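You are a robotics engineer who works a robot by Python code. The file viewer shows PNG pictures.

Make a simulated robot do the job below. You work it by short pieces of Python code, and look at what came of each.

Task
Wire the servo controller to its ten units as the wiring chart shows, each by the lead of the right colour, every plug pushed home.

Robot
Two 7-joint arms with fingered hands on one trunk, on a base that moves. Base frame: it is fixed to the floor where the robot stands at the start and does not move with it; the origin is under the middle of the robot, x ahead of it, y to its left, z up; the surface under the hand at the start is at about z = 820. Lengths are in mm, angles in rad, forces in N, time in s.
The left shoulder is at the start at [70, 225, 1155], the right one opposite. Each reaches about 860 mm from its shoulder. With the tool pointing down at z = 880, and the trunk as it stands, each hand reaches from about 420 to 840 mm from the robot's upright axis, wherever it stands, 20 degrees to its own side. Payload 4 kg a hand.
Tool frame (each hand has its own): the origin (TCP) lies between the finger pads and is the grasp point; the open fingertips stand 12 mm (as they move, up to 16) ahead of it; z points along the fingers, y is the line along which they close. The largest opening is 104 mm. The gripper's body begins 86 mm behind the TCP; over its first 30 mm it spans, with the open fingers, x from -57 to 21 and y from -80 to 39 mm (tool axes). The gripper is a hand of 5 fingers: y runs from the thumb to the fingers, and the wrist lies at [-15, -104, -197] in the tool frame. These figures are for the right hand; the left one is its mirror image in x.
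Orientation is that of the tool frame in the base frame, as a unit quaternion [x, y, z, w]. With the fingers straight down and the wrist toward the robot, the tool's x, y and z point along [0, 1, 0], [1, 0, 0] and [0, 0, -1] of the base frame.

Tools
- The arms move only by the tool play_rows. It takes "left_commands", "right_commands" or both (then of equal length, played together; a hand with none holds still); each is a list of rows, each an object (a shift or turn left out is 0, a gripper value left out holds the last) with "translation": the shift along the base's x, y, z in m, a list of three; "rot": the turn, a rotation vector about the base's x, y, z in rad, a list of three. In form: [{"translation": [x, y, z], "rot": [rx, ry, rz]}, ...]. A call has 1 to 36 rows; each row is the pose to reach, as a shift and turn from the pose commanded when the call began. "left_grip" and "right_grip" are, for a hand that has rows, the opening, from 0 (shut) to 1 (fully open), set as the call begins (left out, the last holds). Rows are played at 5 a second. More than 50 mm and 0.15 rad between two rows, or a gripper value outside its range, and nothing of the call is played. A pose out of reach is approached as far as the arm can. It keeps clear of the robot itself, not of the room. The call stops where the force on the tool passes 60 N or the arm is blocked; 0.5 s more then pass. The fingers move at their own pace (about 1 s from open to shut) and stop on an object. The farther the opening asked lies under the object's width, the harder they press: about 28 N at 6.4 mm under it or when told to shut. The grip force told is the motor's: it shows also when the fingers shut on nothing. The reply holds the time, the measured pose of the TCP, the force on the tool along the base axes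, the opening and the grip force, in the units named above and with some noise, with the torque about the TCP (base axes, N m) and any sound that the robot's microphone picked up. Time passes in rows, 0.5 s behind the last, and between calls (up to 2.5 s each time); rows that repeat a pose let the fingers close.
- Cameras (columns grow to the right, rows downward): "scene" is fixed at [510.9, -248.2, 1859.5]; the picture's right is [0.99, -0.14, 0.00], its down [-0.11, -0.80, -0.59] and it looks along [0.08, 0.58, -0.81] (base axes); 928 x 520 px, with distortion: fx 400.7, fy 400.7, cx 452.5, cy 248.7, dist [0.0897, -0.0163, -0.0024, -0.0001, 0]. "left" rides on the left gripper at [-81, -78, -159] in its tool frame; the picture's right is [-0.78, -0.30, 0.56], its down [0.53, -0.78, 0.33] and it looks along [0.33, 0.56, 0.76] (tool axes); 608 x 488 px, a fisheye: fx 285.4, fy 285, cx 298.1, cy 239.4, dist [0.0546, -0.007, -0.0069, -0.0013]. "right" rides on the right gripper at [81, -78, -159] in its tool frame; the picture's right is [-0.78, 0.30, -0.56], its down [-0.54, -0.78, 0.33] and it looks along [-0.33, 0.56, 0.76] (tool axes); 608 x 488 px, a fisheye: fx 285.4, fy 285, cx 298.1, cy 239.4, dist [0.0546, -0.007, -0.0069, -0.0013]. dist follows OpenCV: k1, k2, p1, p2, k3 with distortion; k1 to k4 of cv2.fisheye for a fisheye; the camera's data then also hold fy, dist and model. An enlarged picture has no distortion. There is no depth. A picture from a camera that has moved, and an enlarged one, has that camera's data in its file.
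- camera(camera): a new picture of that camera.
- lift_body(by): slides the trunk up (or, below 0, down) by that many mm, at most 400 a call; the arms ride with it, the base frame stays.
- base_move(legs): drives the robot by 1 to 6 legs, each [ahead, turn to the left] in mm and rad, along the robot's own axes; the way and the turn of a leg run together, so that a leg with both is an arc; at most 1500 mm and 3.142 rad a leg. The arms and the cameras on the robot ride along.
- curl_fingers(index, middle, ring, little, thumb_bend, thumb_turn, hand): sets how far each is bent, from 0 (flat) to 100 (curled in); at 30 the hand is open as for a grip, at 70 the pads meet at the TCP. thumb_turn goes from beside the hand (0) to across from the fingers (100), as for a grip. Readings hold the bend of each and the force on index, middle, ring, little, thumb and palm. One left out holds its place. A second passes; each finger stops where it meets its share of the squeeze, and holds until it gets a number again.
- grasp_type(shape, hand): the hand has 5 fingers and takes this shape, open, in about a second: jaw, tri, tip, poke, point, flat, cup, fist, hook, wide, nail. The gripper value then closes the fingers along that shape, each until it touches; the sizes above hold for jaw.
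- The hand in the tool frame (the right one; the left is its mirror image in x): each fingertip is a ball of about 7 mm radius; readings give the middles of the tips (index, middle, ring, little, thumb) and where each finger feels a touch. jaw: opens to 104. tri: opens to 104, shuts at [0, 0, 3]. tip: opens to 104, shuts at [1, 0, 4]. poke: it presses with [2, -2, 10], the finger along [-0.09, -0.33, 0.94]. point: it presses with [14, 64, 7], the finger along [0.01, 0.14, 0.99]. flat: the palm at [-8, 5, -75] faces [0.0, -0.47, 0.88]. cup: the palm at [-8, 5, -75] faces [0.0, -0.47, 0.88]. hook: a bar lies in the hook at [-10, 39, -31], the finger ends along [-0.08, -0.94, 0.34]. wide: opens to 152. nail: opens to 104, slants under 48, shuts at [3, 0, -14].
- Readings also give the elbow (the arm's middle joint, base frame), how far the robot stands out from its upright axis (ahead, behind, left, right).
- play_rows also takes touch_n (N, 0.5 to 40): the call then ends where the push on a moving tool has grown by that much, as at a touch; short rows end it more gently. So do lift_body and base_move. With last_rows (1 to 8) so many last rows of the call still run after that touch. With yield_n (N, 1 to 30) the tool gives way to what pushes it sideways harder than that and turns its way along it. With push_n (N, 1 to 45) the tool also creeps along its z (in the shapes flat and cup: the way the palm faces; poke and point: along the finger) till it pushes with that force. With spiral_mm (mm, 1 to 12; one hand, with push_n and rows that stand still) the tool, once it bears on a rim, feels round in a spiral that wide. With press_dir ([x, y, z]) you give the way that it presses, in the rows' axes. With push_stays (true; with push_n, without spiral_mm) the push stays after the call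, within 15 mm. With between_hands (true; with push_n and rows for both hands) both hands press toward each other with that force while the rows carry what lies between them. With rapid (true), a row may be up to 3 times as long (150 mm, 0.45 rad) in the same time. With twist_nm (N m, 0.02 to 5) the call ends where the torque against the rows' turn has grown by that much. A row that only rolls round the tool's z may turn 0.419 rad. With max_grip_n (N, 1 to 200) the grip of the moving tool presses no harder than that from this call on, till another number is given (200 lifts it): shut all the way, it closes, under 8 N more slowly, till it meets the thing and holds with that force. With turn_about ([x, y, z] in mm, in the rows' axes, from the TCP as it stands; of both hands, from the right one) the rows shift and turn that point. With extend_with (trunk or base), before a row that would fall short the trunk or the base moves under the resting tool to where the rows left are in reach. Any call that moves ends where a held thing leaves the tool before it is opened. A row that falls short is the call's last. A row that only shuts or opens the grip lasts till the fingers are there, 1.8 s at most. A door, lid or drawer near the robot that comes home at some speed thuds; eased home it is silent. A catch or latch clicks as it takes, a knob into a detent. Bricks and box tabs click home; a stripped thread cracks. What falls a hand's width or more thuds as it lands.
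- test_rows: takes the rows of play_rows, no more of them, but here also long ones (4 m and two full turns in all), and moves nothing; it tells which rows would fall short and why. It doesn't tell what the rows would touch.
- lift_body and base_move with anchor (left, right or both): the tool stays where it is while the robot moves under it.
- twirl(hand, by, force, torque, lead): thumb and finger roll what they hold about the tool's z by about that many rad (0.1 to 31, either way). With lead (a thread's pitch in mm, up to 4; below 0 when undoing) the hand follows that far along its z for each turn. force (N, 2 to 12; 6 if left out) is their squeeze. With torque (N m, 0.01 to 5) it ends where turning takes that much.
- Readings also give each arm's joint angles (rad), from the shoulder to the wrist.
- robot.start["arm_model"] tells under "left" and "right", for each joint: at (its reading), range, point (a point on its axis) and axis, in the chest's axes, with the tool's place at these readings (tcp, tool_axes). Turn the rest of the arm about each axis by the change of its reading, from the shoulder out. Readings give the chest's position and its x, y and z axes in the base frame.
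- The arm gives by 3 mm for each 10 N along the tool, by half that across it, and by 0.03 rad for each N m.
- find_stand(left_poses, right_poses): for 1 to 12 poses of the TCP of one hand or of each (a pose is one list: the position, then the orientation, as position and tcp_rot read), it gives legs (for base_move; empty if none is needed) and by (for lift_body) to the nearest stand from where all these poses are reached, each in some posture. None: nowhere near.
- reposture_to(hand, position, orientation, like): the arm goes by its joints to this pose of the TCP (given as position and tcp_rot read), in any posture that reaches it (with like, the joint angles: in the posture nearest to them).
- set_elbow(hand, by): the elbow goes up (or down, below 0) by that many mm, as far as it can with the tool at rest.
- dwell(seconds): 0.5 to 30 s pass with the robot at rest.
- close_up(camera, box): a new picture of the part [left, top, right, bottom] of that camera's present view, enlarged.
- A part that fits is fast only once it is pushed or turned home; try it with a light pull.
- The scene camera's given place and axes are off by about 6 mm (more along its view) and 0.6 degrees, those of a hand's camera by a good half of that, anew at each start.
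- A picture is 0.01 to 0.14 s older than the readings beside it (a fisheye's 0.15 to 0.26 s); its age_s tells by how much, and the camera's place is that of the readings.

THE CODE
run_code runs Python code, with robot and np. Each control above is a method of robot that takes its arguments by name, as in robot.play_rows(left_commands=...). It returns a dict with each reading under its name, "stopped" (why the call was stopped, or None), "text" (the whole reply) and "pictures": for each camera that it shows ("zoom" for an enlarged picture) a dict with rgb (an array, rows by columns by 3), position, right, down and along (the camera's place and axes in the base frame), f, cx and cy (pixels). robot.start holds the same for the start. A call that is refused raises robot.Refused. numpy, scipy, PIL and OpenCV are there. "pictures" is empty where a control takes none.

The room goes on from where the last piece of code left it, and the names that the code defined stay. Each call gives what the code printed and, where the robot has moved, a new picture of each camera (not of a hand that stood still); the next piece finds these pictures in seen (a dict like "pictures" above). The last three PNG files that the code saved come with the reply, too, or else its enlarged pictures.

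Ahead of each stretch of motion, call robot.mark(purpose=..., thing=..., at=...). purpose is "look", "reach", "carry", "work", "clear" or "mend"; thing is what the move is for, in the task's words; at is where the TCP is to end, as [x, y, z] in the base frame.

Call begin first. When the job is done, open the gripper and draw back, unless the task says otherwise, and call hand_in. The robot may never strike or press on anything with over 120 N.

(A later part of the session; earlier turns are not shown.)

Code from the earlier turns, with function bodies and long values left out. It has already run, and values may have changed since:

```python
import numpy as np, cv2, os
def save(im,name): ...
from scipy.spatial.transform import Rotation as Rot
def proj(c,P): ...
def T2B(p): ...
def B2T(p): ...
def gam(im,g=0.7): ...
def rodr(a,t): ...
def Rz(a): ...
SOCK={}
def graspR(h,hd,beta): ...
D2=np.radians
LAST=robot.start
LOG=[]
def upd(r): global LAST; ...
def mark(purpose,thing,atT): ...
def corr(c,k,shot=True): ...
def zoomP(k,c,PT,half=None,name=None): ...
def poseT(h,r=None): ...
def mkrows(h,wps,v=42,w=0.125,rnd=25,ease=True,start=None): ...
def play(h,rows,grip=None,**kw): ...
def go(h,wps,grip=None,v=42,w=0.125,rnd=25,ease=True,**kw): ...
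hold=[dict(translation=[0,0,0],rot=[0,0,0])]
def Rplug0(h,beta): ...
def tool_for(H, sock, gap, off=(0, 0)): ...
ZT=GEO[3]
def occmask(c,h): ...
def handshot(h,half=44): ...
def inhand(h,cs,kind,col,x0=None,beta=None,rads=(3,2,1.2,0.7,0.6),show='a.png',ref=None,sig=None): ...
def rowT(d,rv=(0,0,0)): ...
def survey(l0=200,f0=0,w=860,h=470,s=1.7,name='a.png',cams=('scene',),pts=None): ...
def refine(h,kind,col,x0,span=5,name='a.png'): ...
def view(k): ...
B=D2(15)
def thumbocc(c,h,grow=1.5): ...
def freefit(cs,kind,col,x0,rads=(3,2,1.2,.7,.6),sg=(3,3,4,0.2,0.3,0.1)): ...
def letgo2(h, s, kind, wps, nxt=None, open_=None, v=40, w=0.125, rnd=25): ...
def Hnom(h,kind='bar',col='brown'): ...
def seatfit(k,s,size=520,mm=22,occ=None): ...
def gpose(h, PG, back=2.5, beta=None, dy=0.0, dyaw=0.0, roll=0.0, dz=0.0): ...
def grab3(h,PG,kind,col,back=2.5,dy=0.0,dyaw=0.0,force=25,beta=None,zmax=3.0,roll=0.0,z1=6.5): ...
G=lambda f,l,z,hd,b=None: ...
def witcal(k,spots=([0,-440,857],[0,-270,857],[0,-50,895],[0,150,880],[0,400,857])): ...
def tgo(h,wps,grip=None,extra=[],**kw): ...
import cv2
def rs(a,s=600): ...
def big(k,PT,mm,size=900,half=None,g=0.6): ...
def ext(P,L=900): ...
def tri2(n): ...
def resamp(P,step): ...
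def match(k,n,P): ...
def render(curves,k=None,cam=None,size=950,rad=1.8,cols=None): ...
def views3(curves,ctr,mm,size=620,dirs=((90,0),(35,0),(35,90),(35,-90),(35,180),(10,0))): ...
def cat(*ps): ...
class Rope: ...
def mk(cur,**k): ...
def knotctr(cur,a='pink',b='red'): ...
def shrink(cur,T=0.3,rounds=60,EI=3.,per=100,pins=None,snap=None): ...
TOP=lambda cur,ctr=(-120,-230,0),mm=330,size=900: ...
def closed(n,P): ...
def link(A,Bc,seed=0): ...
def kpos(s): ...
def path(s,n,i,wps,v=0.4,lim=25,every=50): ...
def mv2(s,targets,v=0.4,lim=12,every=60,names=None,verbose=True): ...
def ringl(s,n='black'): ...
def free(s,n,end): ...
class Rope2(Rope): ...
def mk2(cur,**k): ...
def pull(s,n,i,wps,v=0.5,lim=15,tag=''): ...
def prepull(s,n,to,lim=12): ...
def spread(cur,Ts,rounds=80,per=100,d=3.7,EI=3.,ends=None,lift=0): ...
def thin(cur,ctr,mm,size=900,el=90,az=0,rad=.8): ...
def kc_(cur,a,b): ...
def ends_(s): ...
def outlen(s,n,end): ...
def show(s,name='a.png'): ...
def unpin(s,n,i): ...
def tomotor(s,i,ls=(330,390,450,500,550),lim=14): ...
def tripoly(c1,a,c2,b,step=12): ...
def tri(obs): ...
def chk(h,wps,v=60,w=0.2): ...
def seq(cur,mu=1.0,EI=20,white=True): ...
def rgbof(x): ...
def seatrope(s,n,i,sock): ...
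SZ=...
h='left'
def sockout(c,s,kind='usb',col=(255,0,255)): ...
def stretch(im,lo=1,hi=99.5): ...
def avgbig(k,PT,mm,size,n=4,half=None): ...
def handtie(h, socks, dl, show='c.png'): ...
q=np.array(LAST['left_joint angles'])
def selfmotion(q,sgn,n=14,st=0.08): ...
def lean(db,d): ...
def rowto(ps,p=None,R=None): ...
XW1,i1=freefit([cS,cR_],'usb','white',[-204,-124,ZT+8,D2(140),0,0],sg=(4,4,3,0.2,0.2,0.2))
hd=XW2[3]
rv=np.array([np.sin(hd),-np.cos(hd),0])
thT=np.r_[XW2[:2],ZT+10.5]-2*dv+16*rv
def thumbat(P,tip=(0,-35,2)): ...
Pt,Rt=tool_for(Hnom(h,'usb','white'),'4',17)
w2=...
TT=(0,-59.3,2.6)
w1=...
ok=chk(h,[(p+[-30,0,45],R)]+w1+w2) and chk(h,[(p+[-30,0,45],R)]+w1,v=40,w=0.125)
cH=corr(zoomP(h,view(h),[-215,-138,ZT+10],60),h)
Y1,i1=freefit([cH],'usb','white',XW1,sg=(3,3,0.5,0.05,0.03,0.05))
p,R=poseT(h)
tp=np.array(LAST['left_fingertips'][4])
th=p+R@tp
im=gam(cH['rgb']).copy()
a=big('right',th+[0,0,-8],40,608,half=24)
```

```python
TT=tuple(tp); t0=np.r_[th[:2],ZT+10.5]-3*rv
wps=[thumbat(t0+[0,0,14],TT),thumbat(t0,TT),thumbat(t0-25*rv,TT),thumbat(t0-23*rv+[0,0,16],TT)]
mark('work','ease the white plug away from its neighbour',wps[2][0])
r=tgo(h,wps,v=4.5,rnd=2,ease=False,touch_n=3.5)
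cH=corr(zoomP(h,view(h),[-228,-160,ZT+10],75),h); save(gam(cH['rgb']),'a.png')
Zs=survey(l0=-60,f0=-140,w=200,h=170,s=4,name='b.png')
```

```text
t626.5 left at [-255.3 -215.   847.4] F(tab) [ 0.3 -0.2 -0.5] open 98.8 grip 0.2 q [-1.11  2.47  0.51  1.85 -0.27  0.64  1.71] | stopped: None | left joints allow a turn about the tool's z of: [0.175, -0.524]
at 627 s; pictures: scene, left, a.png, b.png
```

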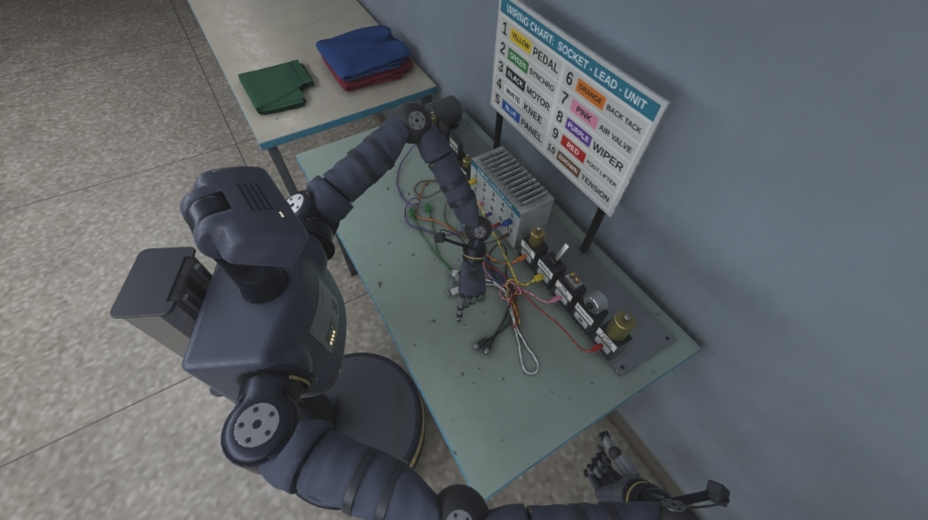

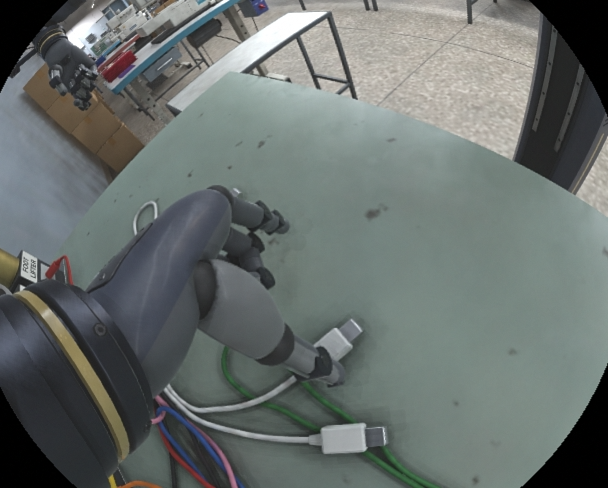

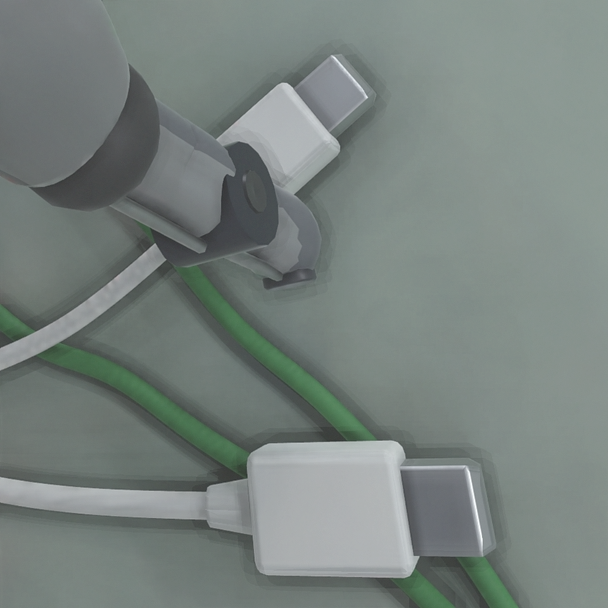

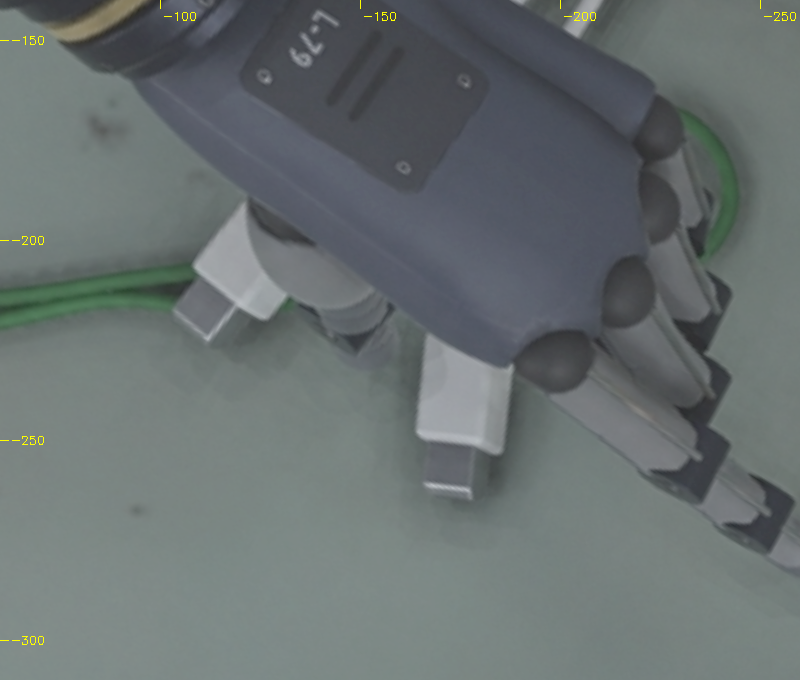

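```python
PG=refine(h,'usb','white',np.array([-239,-175,0,D2(176)]))
tgt,Rg=gpose(h,PG,back=3)
w1=[(tgt+[0,0,34],Rg),(tgt+[0,0,22],Rg)]
w2=[(tgt,Rg),(tgt+[0,0,45],Rg),G(-225,-110,ZT+110,100),G(-130,-55,ZT+125,25),(Pt,Rt),(Pt+[50,0,0],Rt)]
ok=chk(h,w1+w2); print(ok)
if ok:
    mark('reach','white plug',tgt)
    r=go(h,w1,grip=24.5/104,v=14,w=0.09,rnd=10); PG=refine(h,'usb','white',PG)
```

```text
white score 0.60 [-239.1 -176.4  824.8] hd 172.9 pitch 1.2 roll -3.6
in tool [  4.3 -41.2  22.1]
True
t628.4 left at [-236.1 -177.   835.5] F(tab) [-0.3  0.7 -0.4] open 25.7 grip 0.1 q [-1.05  2.32  0.38  1.93 -0.23  0.48  1.78] | stopped: None | left joints allow a turn about the tool's z of: [0.698, -0.698]
white score 0.94 [-240.1 -176.2  826. ] hd 172.7 pitch 1.6 roll -1.7
in tool [-1.   0.1 10.3]
at 628 s; pictures: scene, left, a.png
```

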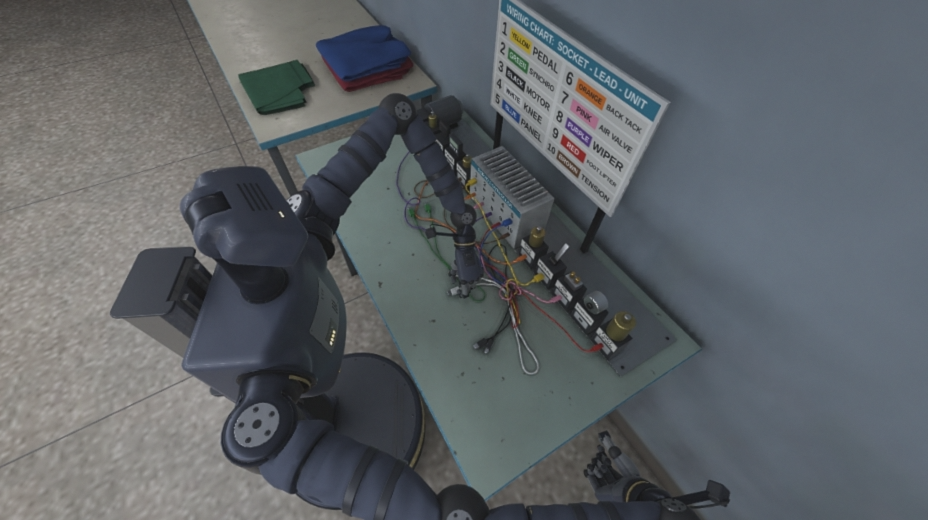

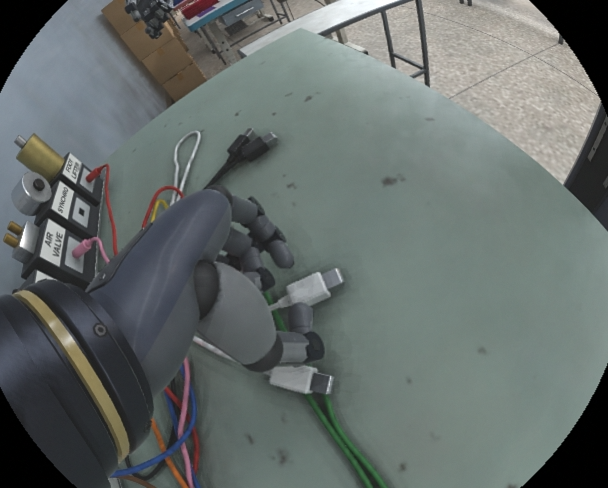

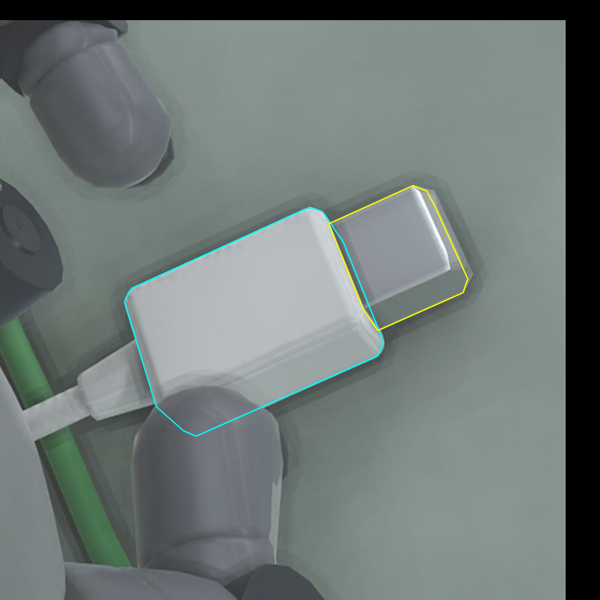

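```python
H0=grab3(h,PG,'usb','white',back=3.0)
```

```text
t631.2 left at [-235.9 -180.   813.5] F(tab) [0.1 0.1 1.1] open 25.2 grip 0.0 q [-1.12  2.34  0.4   1.9  -0.22  0.44  1.76] | stopped: stopped in row 11 (left hand): the force on the tool changed by as much as was asked; the commanded pose now lies on the row's line, as far along as the tool got | left_touch: [-, -, -, -, [1.8, -23.0, -6.5]] ; left joints allow a turn about the tool's z of: [0.349, -1.745] ; stopped in row 11 (left hand): the force on the tool changed by as much as was asked; the commanded pose now lies on the row's line, as far along as the tool got
height over plan 0.5
t633.4 left at [-236.3 -180.7  813.1] F(tab) [-1.   0.5  3.3] open 11.1 grip 25.5 q [-1.13  2.33  0.4   1.9  -0.22  0.44  1.75] | stopped: None | left_mean force: [-0.18, 0.47, 3.37] ; left_touch: [[-2.6, 7.7, -10.1], -, -, -, [-2.7, -8.9, -10.4]] ; right_mean force: [0.21, 0.1, 0.07] ; left joints allow a turn about the tool's z of: [0.349, -1.745]
[-4.3, 11.7, -13.6] [-3.5, -15.0, -14.5] [23.3, 0.0, 0.0, 0.0, 24.1, 0.0]
white score 0.88 [-240.8 -178.8  825.6] hd 176.5 pitch 1.9 roll -0.2
in hand: centre [ -8.31  -0.67 -11.5 ] pinch in plug [-5.  -0.8  1.3] yaw pitch roll [ 2.6  0.4 -0. ] sd [0.17 0.17 0.31] [0.5 0.8 1.5]
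at 633 s; pictures: scene, left, a.png
```

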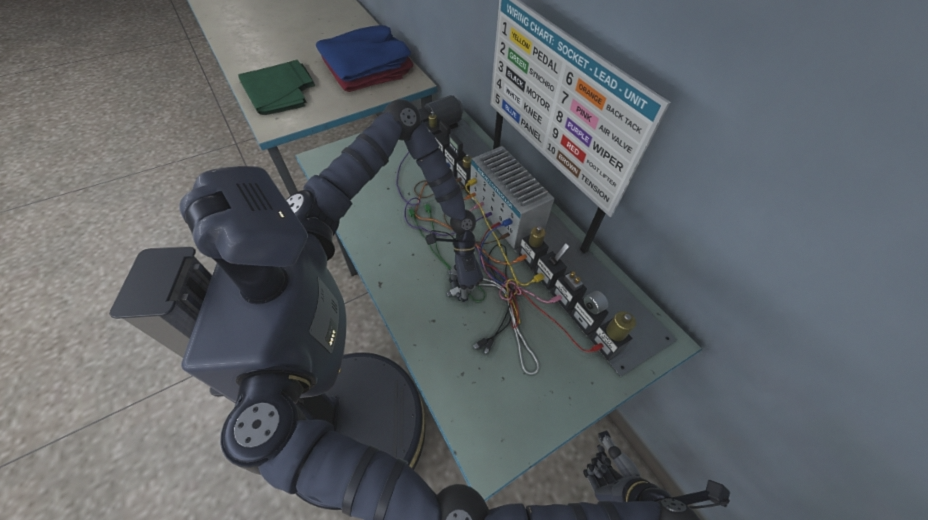

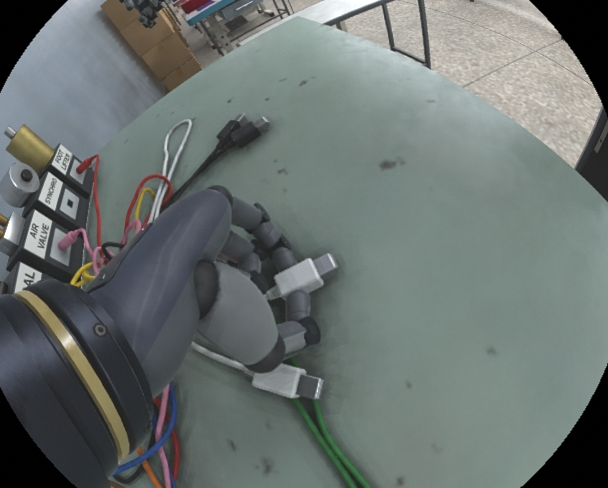

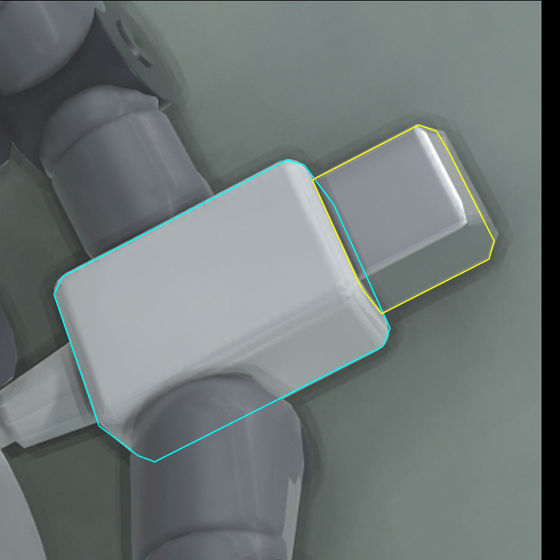

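```python
p,R=poseT(h); ctr=p+R@[0,0,-15]
cA=big('left',ctr,55,1000,half=100); cB=big('scene',ctr,55,800,half=40); cC=big('right',ctr,55,800,half=45)
def toolgrid(c,x=0,ys=range(-50,51,10),zs=range(-40,1,10)):
    im=c['rgb'].copy()
    for y in ys:
        q=proj(c,T2B(np.array([p+R@[x,y,z] for z in zs]))); cv2.polylines(im,[(q*16).round().astype(np.int32)],False,(255,0,0),1,cv2.LINE_AA,4); cv2.putText(im,str(y),tuple(q[-1].round().astype(int)),0,0.5,(255,255,0),1)
    for z in zs:
        q=proj(c,T2B(np.array([p+R@[x,y,z] for y in ys]))); cv2.polylines(im,[(q*16).round().astype(np.int32)],False,(0,255,255),1,cv2.LINE_AA,4); cv2.putText(im,str(z),tuple(q[0].round().astype(int)),0,0.5,(0,255,255),1)
    return im
save(toolgrid(cA,x=-11),'a.png'); save(np.hstack([toolgrid(cB,x=-11),toolgrid(cC,x=4)]),'b.png')
```

```text
at 633 s; pictures: a.png, b.png
```

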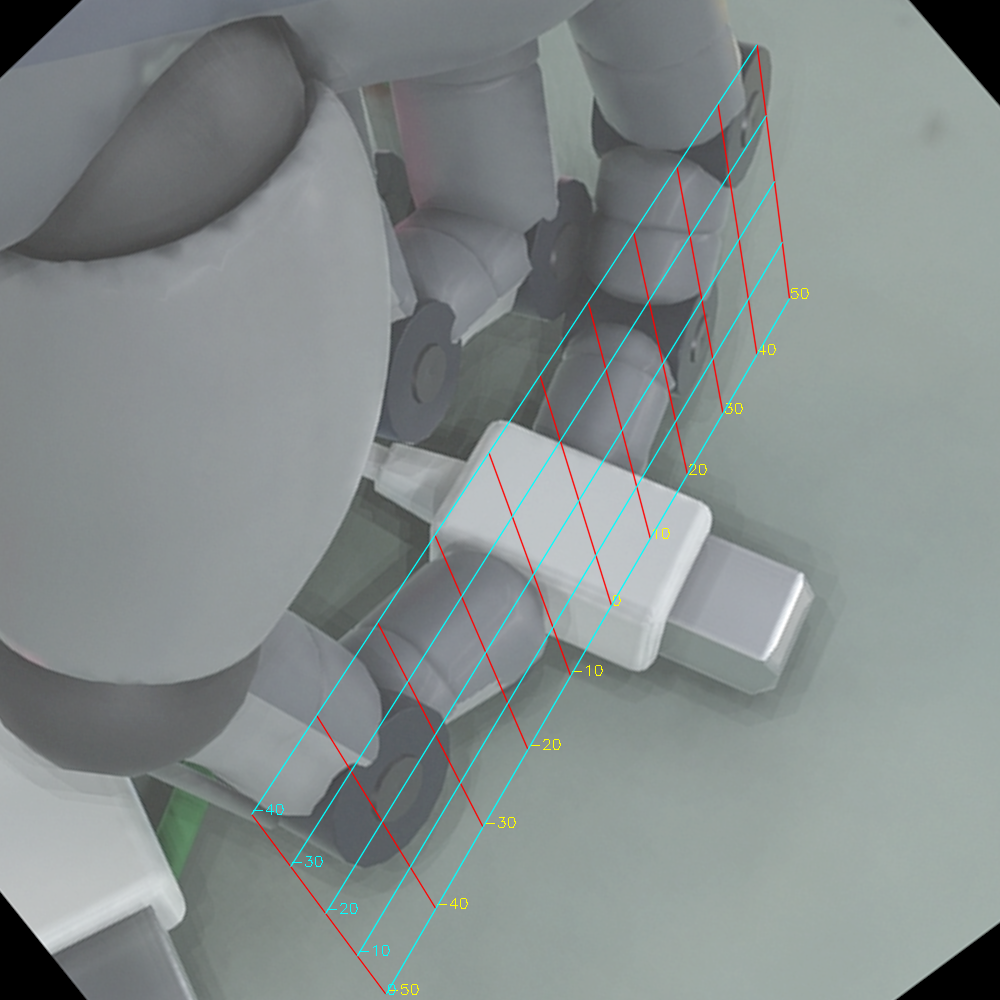

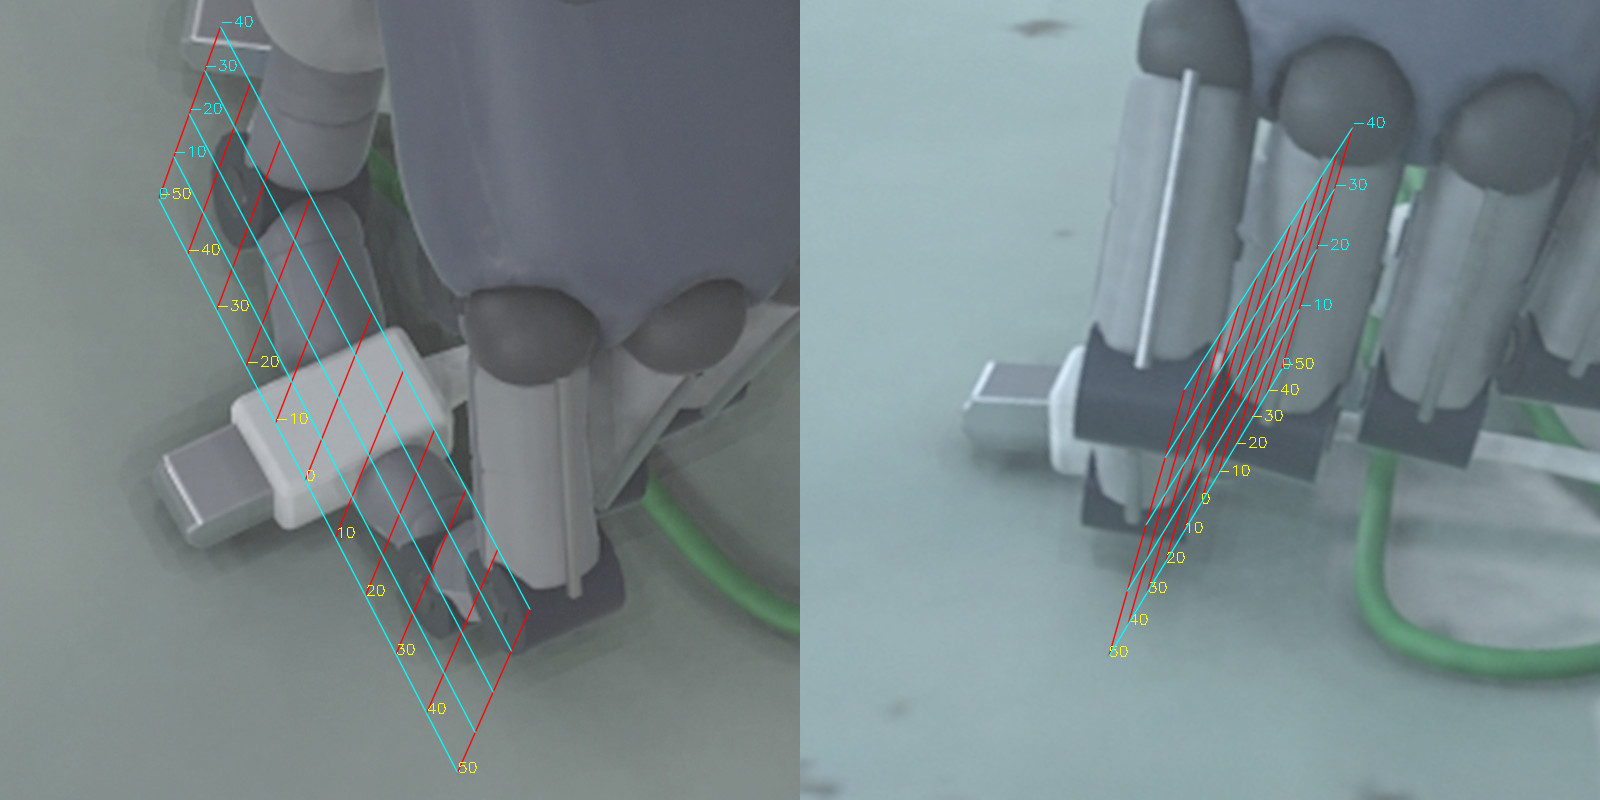

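```python
seen_=set()
for l in LOG:
    for k in ('left','right'):
        if l.get(k+'_shape') in('tip','tri','jaw'):
            key=(k,l[k+'_shape'],round(l[k+'_opening']/4),round(l[k+'_grip_force']/8))
            if key not in seen_: seen_.add(key); print(round(l['clock']),k,l[k+'_shape'],l[k+'_opening'],l[k+'_grip_force'],l[k+'_fingertips'],l.get(k+'_touch'))
```

```text
8 left jaw 103.5 0.0 [[-6.1, 58.3, 2.7], [11.1, 59.3, 4.0], [28.0, 59.9, 0.2], [42.9, 56.5, -18.5], [0.0, -59.3, 2.6]] None
8 right jaw 103.7 0.1 [[6.5, 58.0, 3.0], [-10.6, 59.3, 4.4], [-28.3, 59.5, 0.1], [-43.6, 57.1, -18.7], [0.0, -58.1, 2.4]] None
8 right tip 98.9 0.0 [[-0.3, 58.0, 3.2], [-9.7, -3.6, -43.0], [-24.7, -7.0, -52.6], [-35.6, -9.5, -55.3], [0.0, -58.1, 2.4]] None
12 right tip 26.0 0.1 [[1.6, 19.9, 3.6], [-8.3, -3.0, -47.0], [-25.5, -7.8, -54.8], [-36.1, -7.9, -61.6], [-0.2, -19.4, 3.1]] None
16 right tip 26.1 0.2 [[1.6, 19.9, 3.6], [-8.3, -3.0, -47.0], [-25.5, -7.8, -54.8], [-36.1, -7.9, -61.6], [-0.2, -19.4, 3.1]] [None, None, None, None, [-5.8, -21.8, 12.4]]
18 right tip 5.8 27.3 [[0.8, 10.4, 3.4], [-9.1, -2.9, -50.3], [-25.0, -6.5, -57.8], [-36.0, -8.3, -65.2], [1.0, -9.2, 2.5]] [[0.1, 6.4, 5.0], None, None, None, [-0.8, -6.2, 4.6]]
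20 right tip 0.1 17.0 [[0.6, 4.8, 4.1], [-7.7, -3.2, -48.1], [-25.0, -6.7, -56.3], [-36.0, -8.8, -61.3], [-0.7, -6.1, 3.9]] None
452 left tip 98.0 0.1 [[0.1, 58.9, 1.5], [8.7, -3.6, -47.1], [24.7, -7.1, -55.2], [36.3, -7.6, -61.5], [-0.7, -57.8, 2.6]] None
454 left tip 22.2 0.0 [[-0.1, 17.8, 4.5], [8.7, -3.6, -47.1], [24.7, -7.1, -55.2], [36.8, -8.2, -62.2], [-0.3, -19.6, 3.0]] None
456 left tip 14.3 0.1 [[-0.1, 13.5, 3.5], [8.7, -3.6, -47.1], [24.9, -6.7, -56.1], [36.8, -8.2, -62.2], [0.1, -15.5, 2.4]] None
458 left tip 0.0 18.1 [[-0.9, 6.3, 5.1], [8.3, -2.9, -53.2], [25.5, -7.2, -61.0], [36.3, -7.6, -66.7], [-0.2, -8.0, 4.5]] None
459 left tip 19.5 0.2 [[-0.5, 15.1, 4.0], [9.3, -4.2, -46.6], [25.4, -7.0, -55.3], [37.1, -7.7, -61.8], [0.3, -17.0, 3.5]] None
461 left tip 13.4 10.6 [[-2.4, 8.4, 2.2], [8.3, -2.4, -51.7], [23.8, -6.8, -61.6], [35.5, -8.0, -66.4], [-0.8, -9.0, 1.1]] None
462 left tip 6.6 17.7 [[-2.2, 7.2, 3.0], [8.2, -2.2, -58.4], [25.0, -4.7, -65.2], [36.6, -5.4, -70.5], [0.2, -8.1, 1.9]] None
479 left tip 5.9 18.3 [[-2.2, 7.2, 3.0], [8.2, -2.2, -58.4], [25.0, -4.7, -65.2], [36.6, -5.4, -70.5], [-0.8, -8.0, 2.5]] None
481 left tip 29.9 0.0 [[0.1, 22.5, 3.7], [9.4, -3.5, -47.0], [25.0, -6.6, -54.7], [36.1, -8.7, -62.0], [0.1, -22.5, 2.8]] None
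at 633 s; pictures: none, as the robot has not moved
```

```python
import time
def seat(s,n,i,sock):
    pull(s,n,i,[q(sock) if False else SOCK[sock]-[0,0,ZT]+[-42,0,0]],tag='   seat '+sock)
def mk3(cur,pins,mu=0.3):
    s=mk2(cur,mu=mu)
    for n,i in pins: s.pin(n,i)
    return s
PB=[('blue',0),('blue',-1)]
t=time.time()
s=mk3(SZ,PB); seat(s,'blue',-1,'PANEL'); SB=s.cur()
s=mk3(SB,PB); pull(s,'white',-1,[(-200,-100,60),(-140,200,70),(-80,370,50)],tag='B: W2->KNEE'); seat(s,'white',-1,'KNEE'); print('W1 at',s.cur()['white'][0].round()); SB1=s.cur()
pull(s,'white',0,[(-170,-100,50),(-130,-30,100)],tag='B: W1->4'); seat(s,'white',0,'4'); SB2=s.cur()
print(time.time()-t)
save(np.hstack([TOP(SB1,(-120,-100,0),420,900),TOP(SB2,(-120,-100,0),420,900)])[250:700],'a.png')
```

```text
seat PANEL blue[-1] -> [-40. 270.  38.]  max 0.2 last 0.2 | knot [-112. -261.   19.] pen 0.0 | 
B: W2->KNEE white[-1] -> [-80. 370.  50.]  max 1.5 last 0.8 | knot [-125. -286.   23.] pen 0.0 | wh 0.0/1.1
   seat KNEE white[-1] -> [-39. 351.  38.]  max 0.1 last 0.1 | knot [-127. -290.   23.] pen 0.0 | 
W1 at [-163. -168.    2.]
B: W1->4 white[0] -> [-130.  -30.  100.]  max 0.6 last 0.4 | knot [-135. -284.   18.] pen 0.0 | wh 0.6/0.1
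   seat 4 white[0] -> [-41. -54. 109.]  max 0.2 last 0.2 | knot [-136. -282.   16.] pen 0.0 | 
23.64333724975586
at 633 s; pictures: a.png
```

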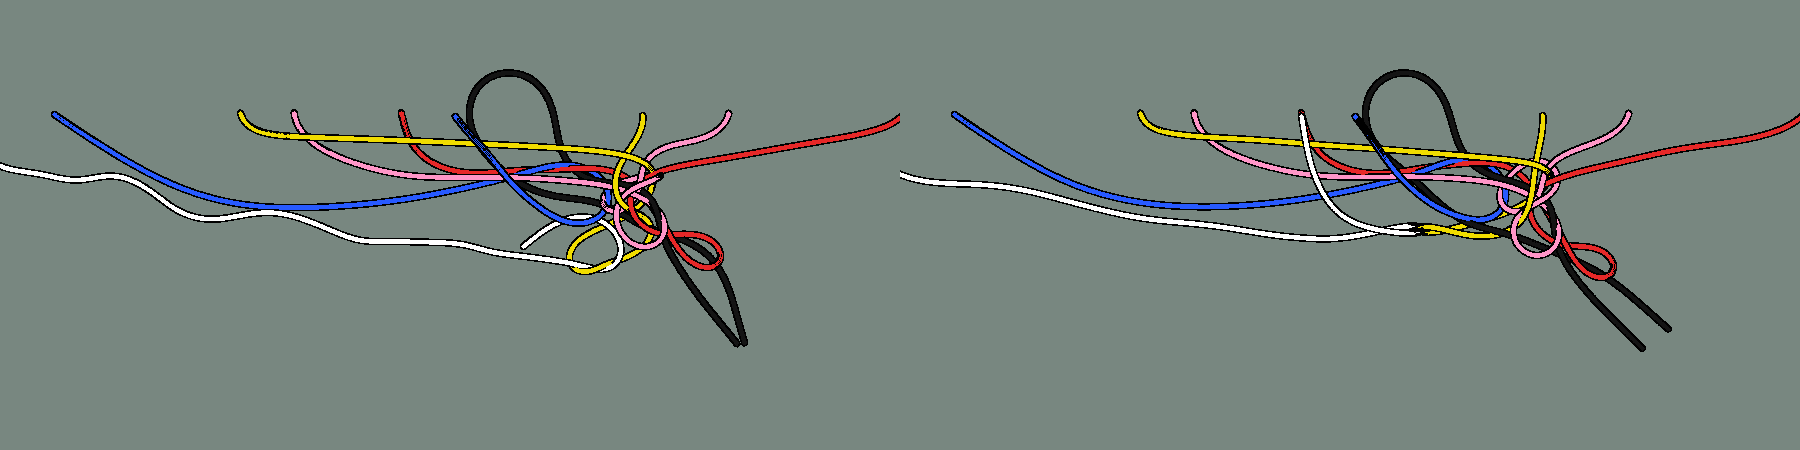

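```python
t=time.time()
s=mk3(SB,PB); pull(s,'white',-1,[(-200,-100,60),(-130,-30,100)],tag='A: W2->4'); seat(s,'white',-1,'4'); SA1=s.cur()
pull(s,'white',0,[(-180,-80,50),(-140,200,70),(-80,370,50)],tag='A: W1->KNEE'); seat(s,'white',0,'KNEE'); SA2=s.cur()
print(time.time()-t)
save(np.hstack([TOP(SA1,(-120,-100,0),420,900),TOP(SA2,(-120,-100,0),420,900)])[250:700],'a.png')
```

```text
A: W2->4 white[-1] -> [-130.  -30.  100.]  max 0.9 last 0.5 | knot [-120. -282.   28.] pen 0.0 | 
   seat 4 white[-1] -> [-41. -54. 109.]  max 0.3 last 0.3 | knot [-122. -284.   27.] pen 0.0 | wh -0.0/0.5
A: W1->KNEE white[0] -> [-80. 370.  50.]  max 1.3 last 1.0 | knot [-134. -285.   15.] pen 0.0 | wh 0.6/0.1
   seat KNEE white[0] -> [-39. 351.  38.]  max 0.1 last 0.1 | knot [-134. -273.   12.] pen 0.0 | 
22.395036458969116
at 633 s; pictures: a.png
```

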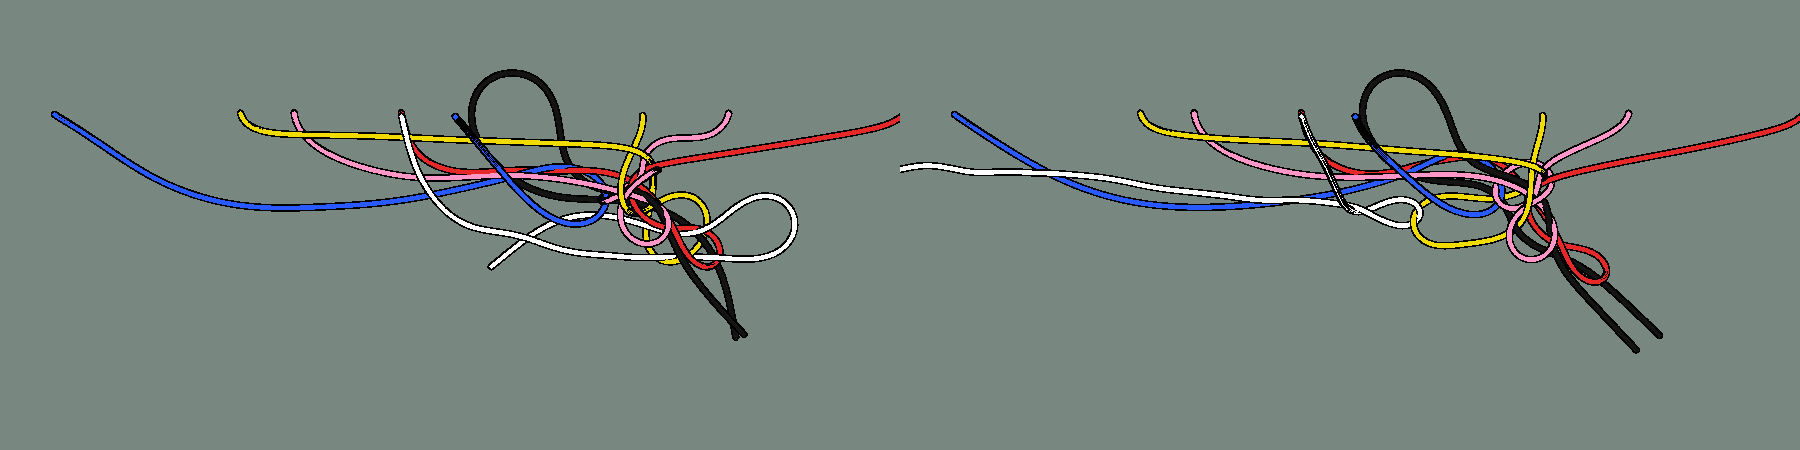

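```python
SHP={'left':None,'right':None}
def shp(h): return SHP[h] or LAST[h+'_shape']
def pinch(h): return np.array([4.0*(1 if h=='right' else -1),0.0,-14.0]) if shp(h)=='nail' else np.array([0.5*(1 if h=='right' else -1),0.0,3.0])
SHP['left']='tip'
PG=np.r_[XW1[:4]]; tgt,Rg=gpose(h,PG,back=3); p,R=poseT(h)
w0=[(p+[0,0,0.5],R),(p+[0,0,14],R),(p+[3,6,45],R),(tgt+[0,0,45],Rg)]
w1=[(tgt+[0,0,24],Rg)]
Hn=Hnom(h,'usb','white'); Hn['c']=pinch(h)+Hn['R']@[3,0,-1]; Pt,Rt=tool_for(Hn,'4',17)
w2=[(tgt,Rg),(tgt+[0,0,45],Rg),G(-190,-50,ZT+100,100),G(-140,-15,ZT+115,60),G(-95,-45,ZT+115,10),(Pt,Rt),(Pt+[50,0,0],Rt)]
ok=chk(h,w0+w1+w2); print(ok)
if ok:
    mark('mend','white plug: change to the upright pinch',tgt+[0,0,24])
    rows=[rowT([0,0,0.3])]+mkrows(h,w0,v=16,w=0.11,rnd=12)
    r=play(h,rows,grip=24/104)
    r=upd(robot.grasp_type(shape='tip',hand=h)); SHP['left']=None
    mark('reach','white plug',tgt)
    r=go(h,w1,grip=27/104,v=6); print(r['left_fingertips'])
    cH=corr(zoomP(h,view(h),PG[:3],60),h); p,R=poseT(h); cA=big('left',p,55,900,half=100); save(toolgrid(cA,x=-8,zs=range(-40,11,10)),'b.png')
```

```text
True
t636.7 left at [-203.1 -133.   874.1] F(tab) [-1.  -0.4  0.4] open 23.6 grip 0.1 q [-1.04  2.39  0.44  1.67 -0.33  1.06  1.44] | stopped: None | left joints allow a turn about the tool's z of: [0.524, -1.047]
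t639.4 left at [-201.7 -130.4  855.7] F(tab) [0.1 0.2 0.4] open 23.8 grip 0.2 q [-1.1   2.39  0.46  1.65 -0.34  1.04  1.43] | stopped: None | left joints allow a turn about the tool's z of: [0.349, -1.047]
[[0.8, 16.6, 3.7], [7.1, -4.2, -47.0], [24.9, -8.0, -56.0], [35.8, -7.7, -62.1], [-0.8, -19.1, 4.0]]
at 639 s; pictures: scene, left, b.png
```

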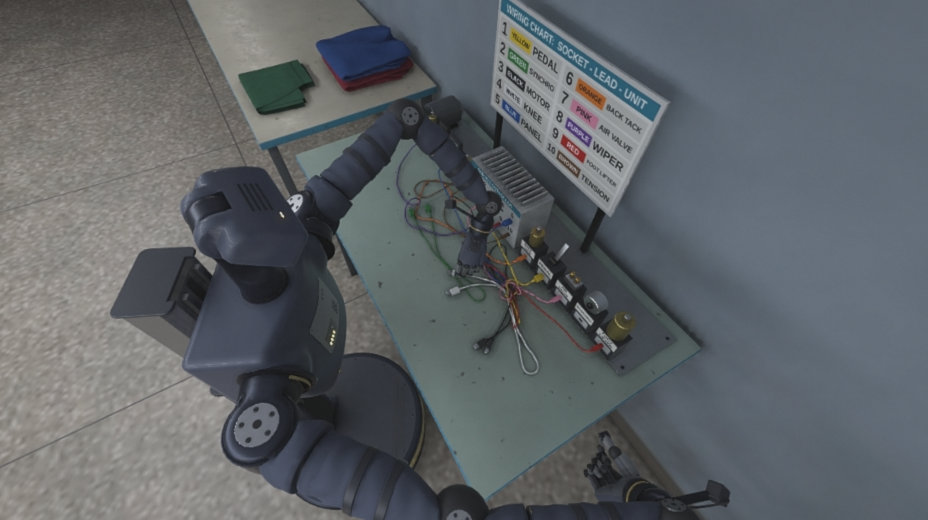

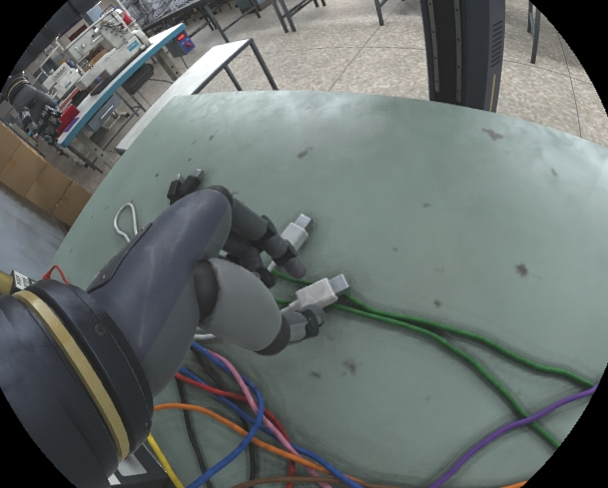

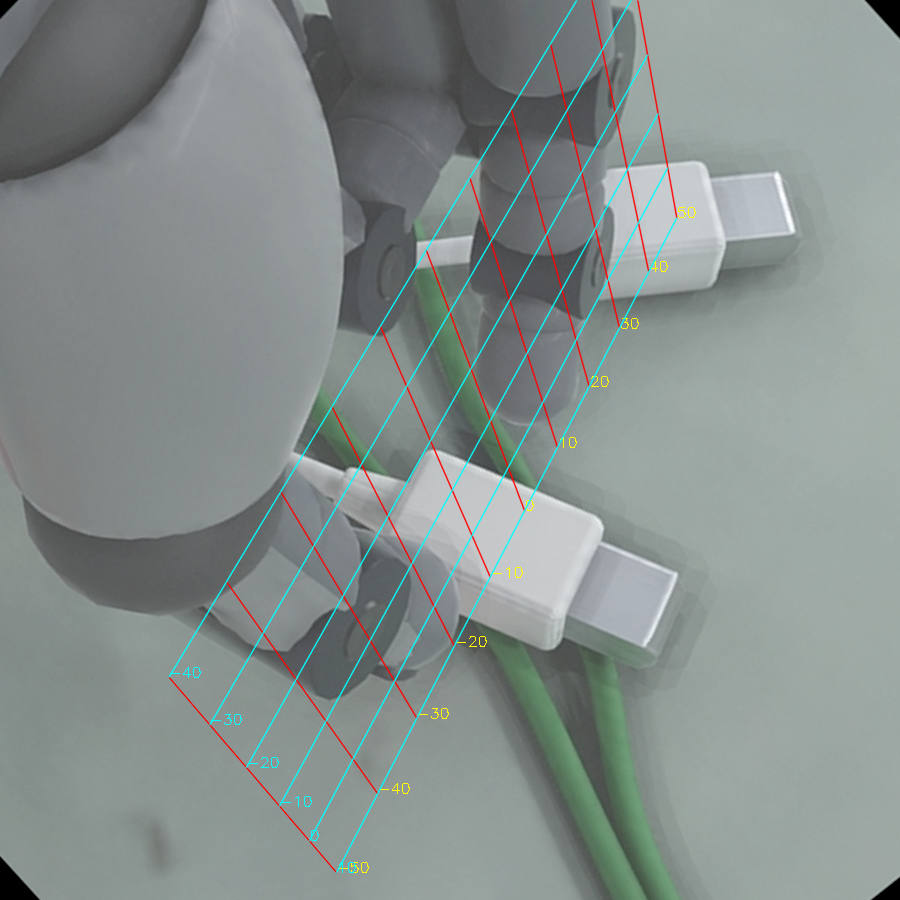

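```python
_occ_nail,_thocc_nail=occmask,thumbocc
def _draw(c,h,ch,grow=0,n=10):
    p,R=poseT(h); m=np.zeros(c['rgb'].shape[:2],np.uint8)
    for a,ra,b_,rb in ch:
        for t in np.linspace(0,1,n):
            P=T2B(p+R@(np.array(a,float)*(1-t)+np.array(b_,float)*t)); uv=proj(c,P); rr=(grow+ra*(1-t)+rb*t)*c['f']/np.dot(P-c['position'],c['along'])
            if np.abs(uv).max()<1e4: cv2.circle(m,tuple(int(v) for v in uv.round()),int(rr),1,-1)
    return m>0
def occmask(c,h):
    if shp(h)=='nail': return _occ_nail(c,h)
    tp=np.array(LAST[h+'_fingertips']); sx=1 if h=='right' else -1; th,ix=tp[4],tp[0]
    return _draw(c,h,[(th,8.3,th+[0,-12,-18],10.5),(th+[0,-12,-18],10.5,[0,-40,-45],12),(ix,8.3,ix+[0,10,-16],10.5),([-9*sx,2,-33.],11,[-12*sx,-6,-50.],11),([-5*sx,-42,-65.],21,[-8*sx,-38,-80.],24)])
def thumbocc(c,h,grow=1.5):
    if shp(h)=='nail': return _thocc_nail(c,h,grow)
    p,R=poseT(h); tp=np.array(LAST[h+'_fingertips']); th,ix=tp[4],tp[0]; side=(R.T@(B2T(c['position'])-p))[1]
    return _draw(c,h,[(th,8.5,th+[0,-12,-18],10),(th+[0,-12,-18],10,[0,-40,-50],11)] if side<0 else [(ix,8.5,ix+[0,10,-16],10),(ix+[0,10,-16],10,[0,40,-35],10)],grow)
cH=corr(zoomP(h,view(h),PG[:3],52),h); cH['occ']=occmask(cH,h)
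Y1,i1=freefit([cH],'usb','white',XW1-[0,0,1,0,0,0],sg=(3,3,0.7,0.1,0.05,0.08))
im=gam(cH['rgb']).copy(); im[cH['occ']]=im[cH['occ']]*[1,0.7,0.7]; save(np.hstack([rs(im,520),i1[0]]),'a.png')
```

```text
[-206.1 -127.5  829.9] [140.2   0.8  -4.3] sd [0.1 0.2 0.4] [0.5 1.1 3.2]
at 639 s; pictures: a.png
```

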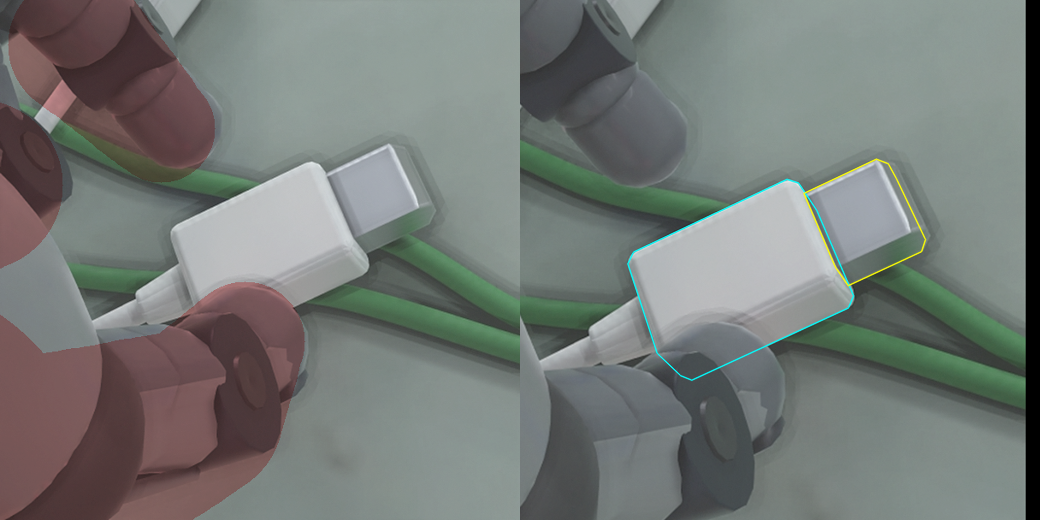

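```python
def tipfit(h,X,kind,col,beta):
    p,R=poseT(h); cc=R.T@(X[:3]-p); Rl=Rplug0(h,beta).T@R.T@Rz(X[3])@rodr([0,1,0],X[4]); e=Rot.from_matrix(Rl).as_euler('ZYX')
    c=handshot(h); return inhand(h,[c],kind,col,np.r_[cc,e],beta=beta,sig=[3,2,0.7,0.2,0.04,0.05],rads=(3,2,1.2,.7,.6))
Rg=graspR(h,Y1[3],B); dv=np.array([np.cos(Y1[3]),np.sin(Y1[3]),0]); tgt=Y1[:3]+[0,0,1.0]-3*dv-Rg@(pinch(h)+[0,-1.0,0])
r=go(h,[(tgt+[0,0,12],Rg),(tgt,Rg)],grip=30/104,v=3.5,w=0.04,rnd=2,ease=False,touch_n=3); print('over plan',(poseT(h)[0]-tgt).round(1),r['left_fingertips'])
if poseT(h)[0][2]-tgt[2]<3:
    r=play(h,hold*4,grip=0.0,max_grip_n=25); print(r['left_fingertips'],r['left_finger forces'])
    H0=tipfit(h,Y1,'usb','white',B)
```

```text
t641.2 left at [-204.8 -132.2  832.5] F(tab) [0.4 1.  0.9] open 30.4 grip 0.0 q [-1.16  2.4   0.46  1.63 -0.34  0.99  1.41] | stopped: None | left_touch: [-, -, -, -, [4.6, -25.6, 11.8]] ; left joints allow a turn about the tool's z of: [0.175, -1.047]
over plan [-1.4 -1.2 -1.1] [[0.0, 21.5, 3.6], [7.1, -4.2, -47.0], [25.0, -6.3, -55.3], [35.9, -8.5, -60.9], [-0.1, -23.8, 2.8]]
t643.5 left at [-204.  -131.7  832.2] F(tab) [-0.2 -0.   3.4] open 5.6 grip 24.5 q [-1.15  2.4   0.46  1.63 -0.34  1.    1.41] | stopped: None | left_mean force: [-0.48, 0.45, 2.87] ; left_touch: [[0.0, 8.0, 3.8], -, -, -, [7.8, -7.2, 2.5]] ; right_mean force: [0.12, 0.15, -0.09] ; left joints allow a turn about the tool's z of: [0.175, -1.047]
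[[-2.4, 11.0, 4.5], [8.5, -3.5, -58.2], [25.4, -6.2, -64.1], [37.2, -7.6, -70.6], [9.7, -11.1, 1.9]] [25.9, 0.0, 0.1, 0.1, 26.8, 0.0]
in hand: centre [-5.71 -2.35  3.47] pinch in plug [-8.7  3.5 -2.3] yaw pitch roll [ 7.9  0.9 -0.1] sd [0.49 0.35 0.69] [1.5 2.3 2.9]
at 644 s; pictures: scene, left, a.png
```

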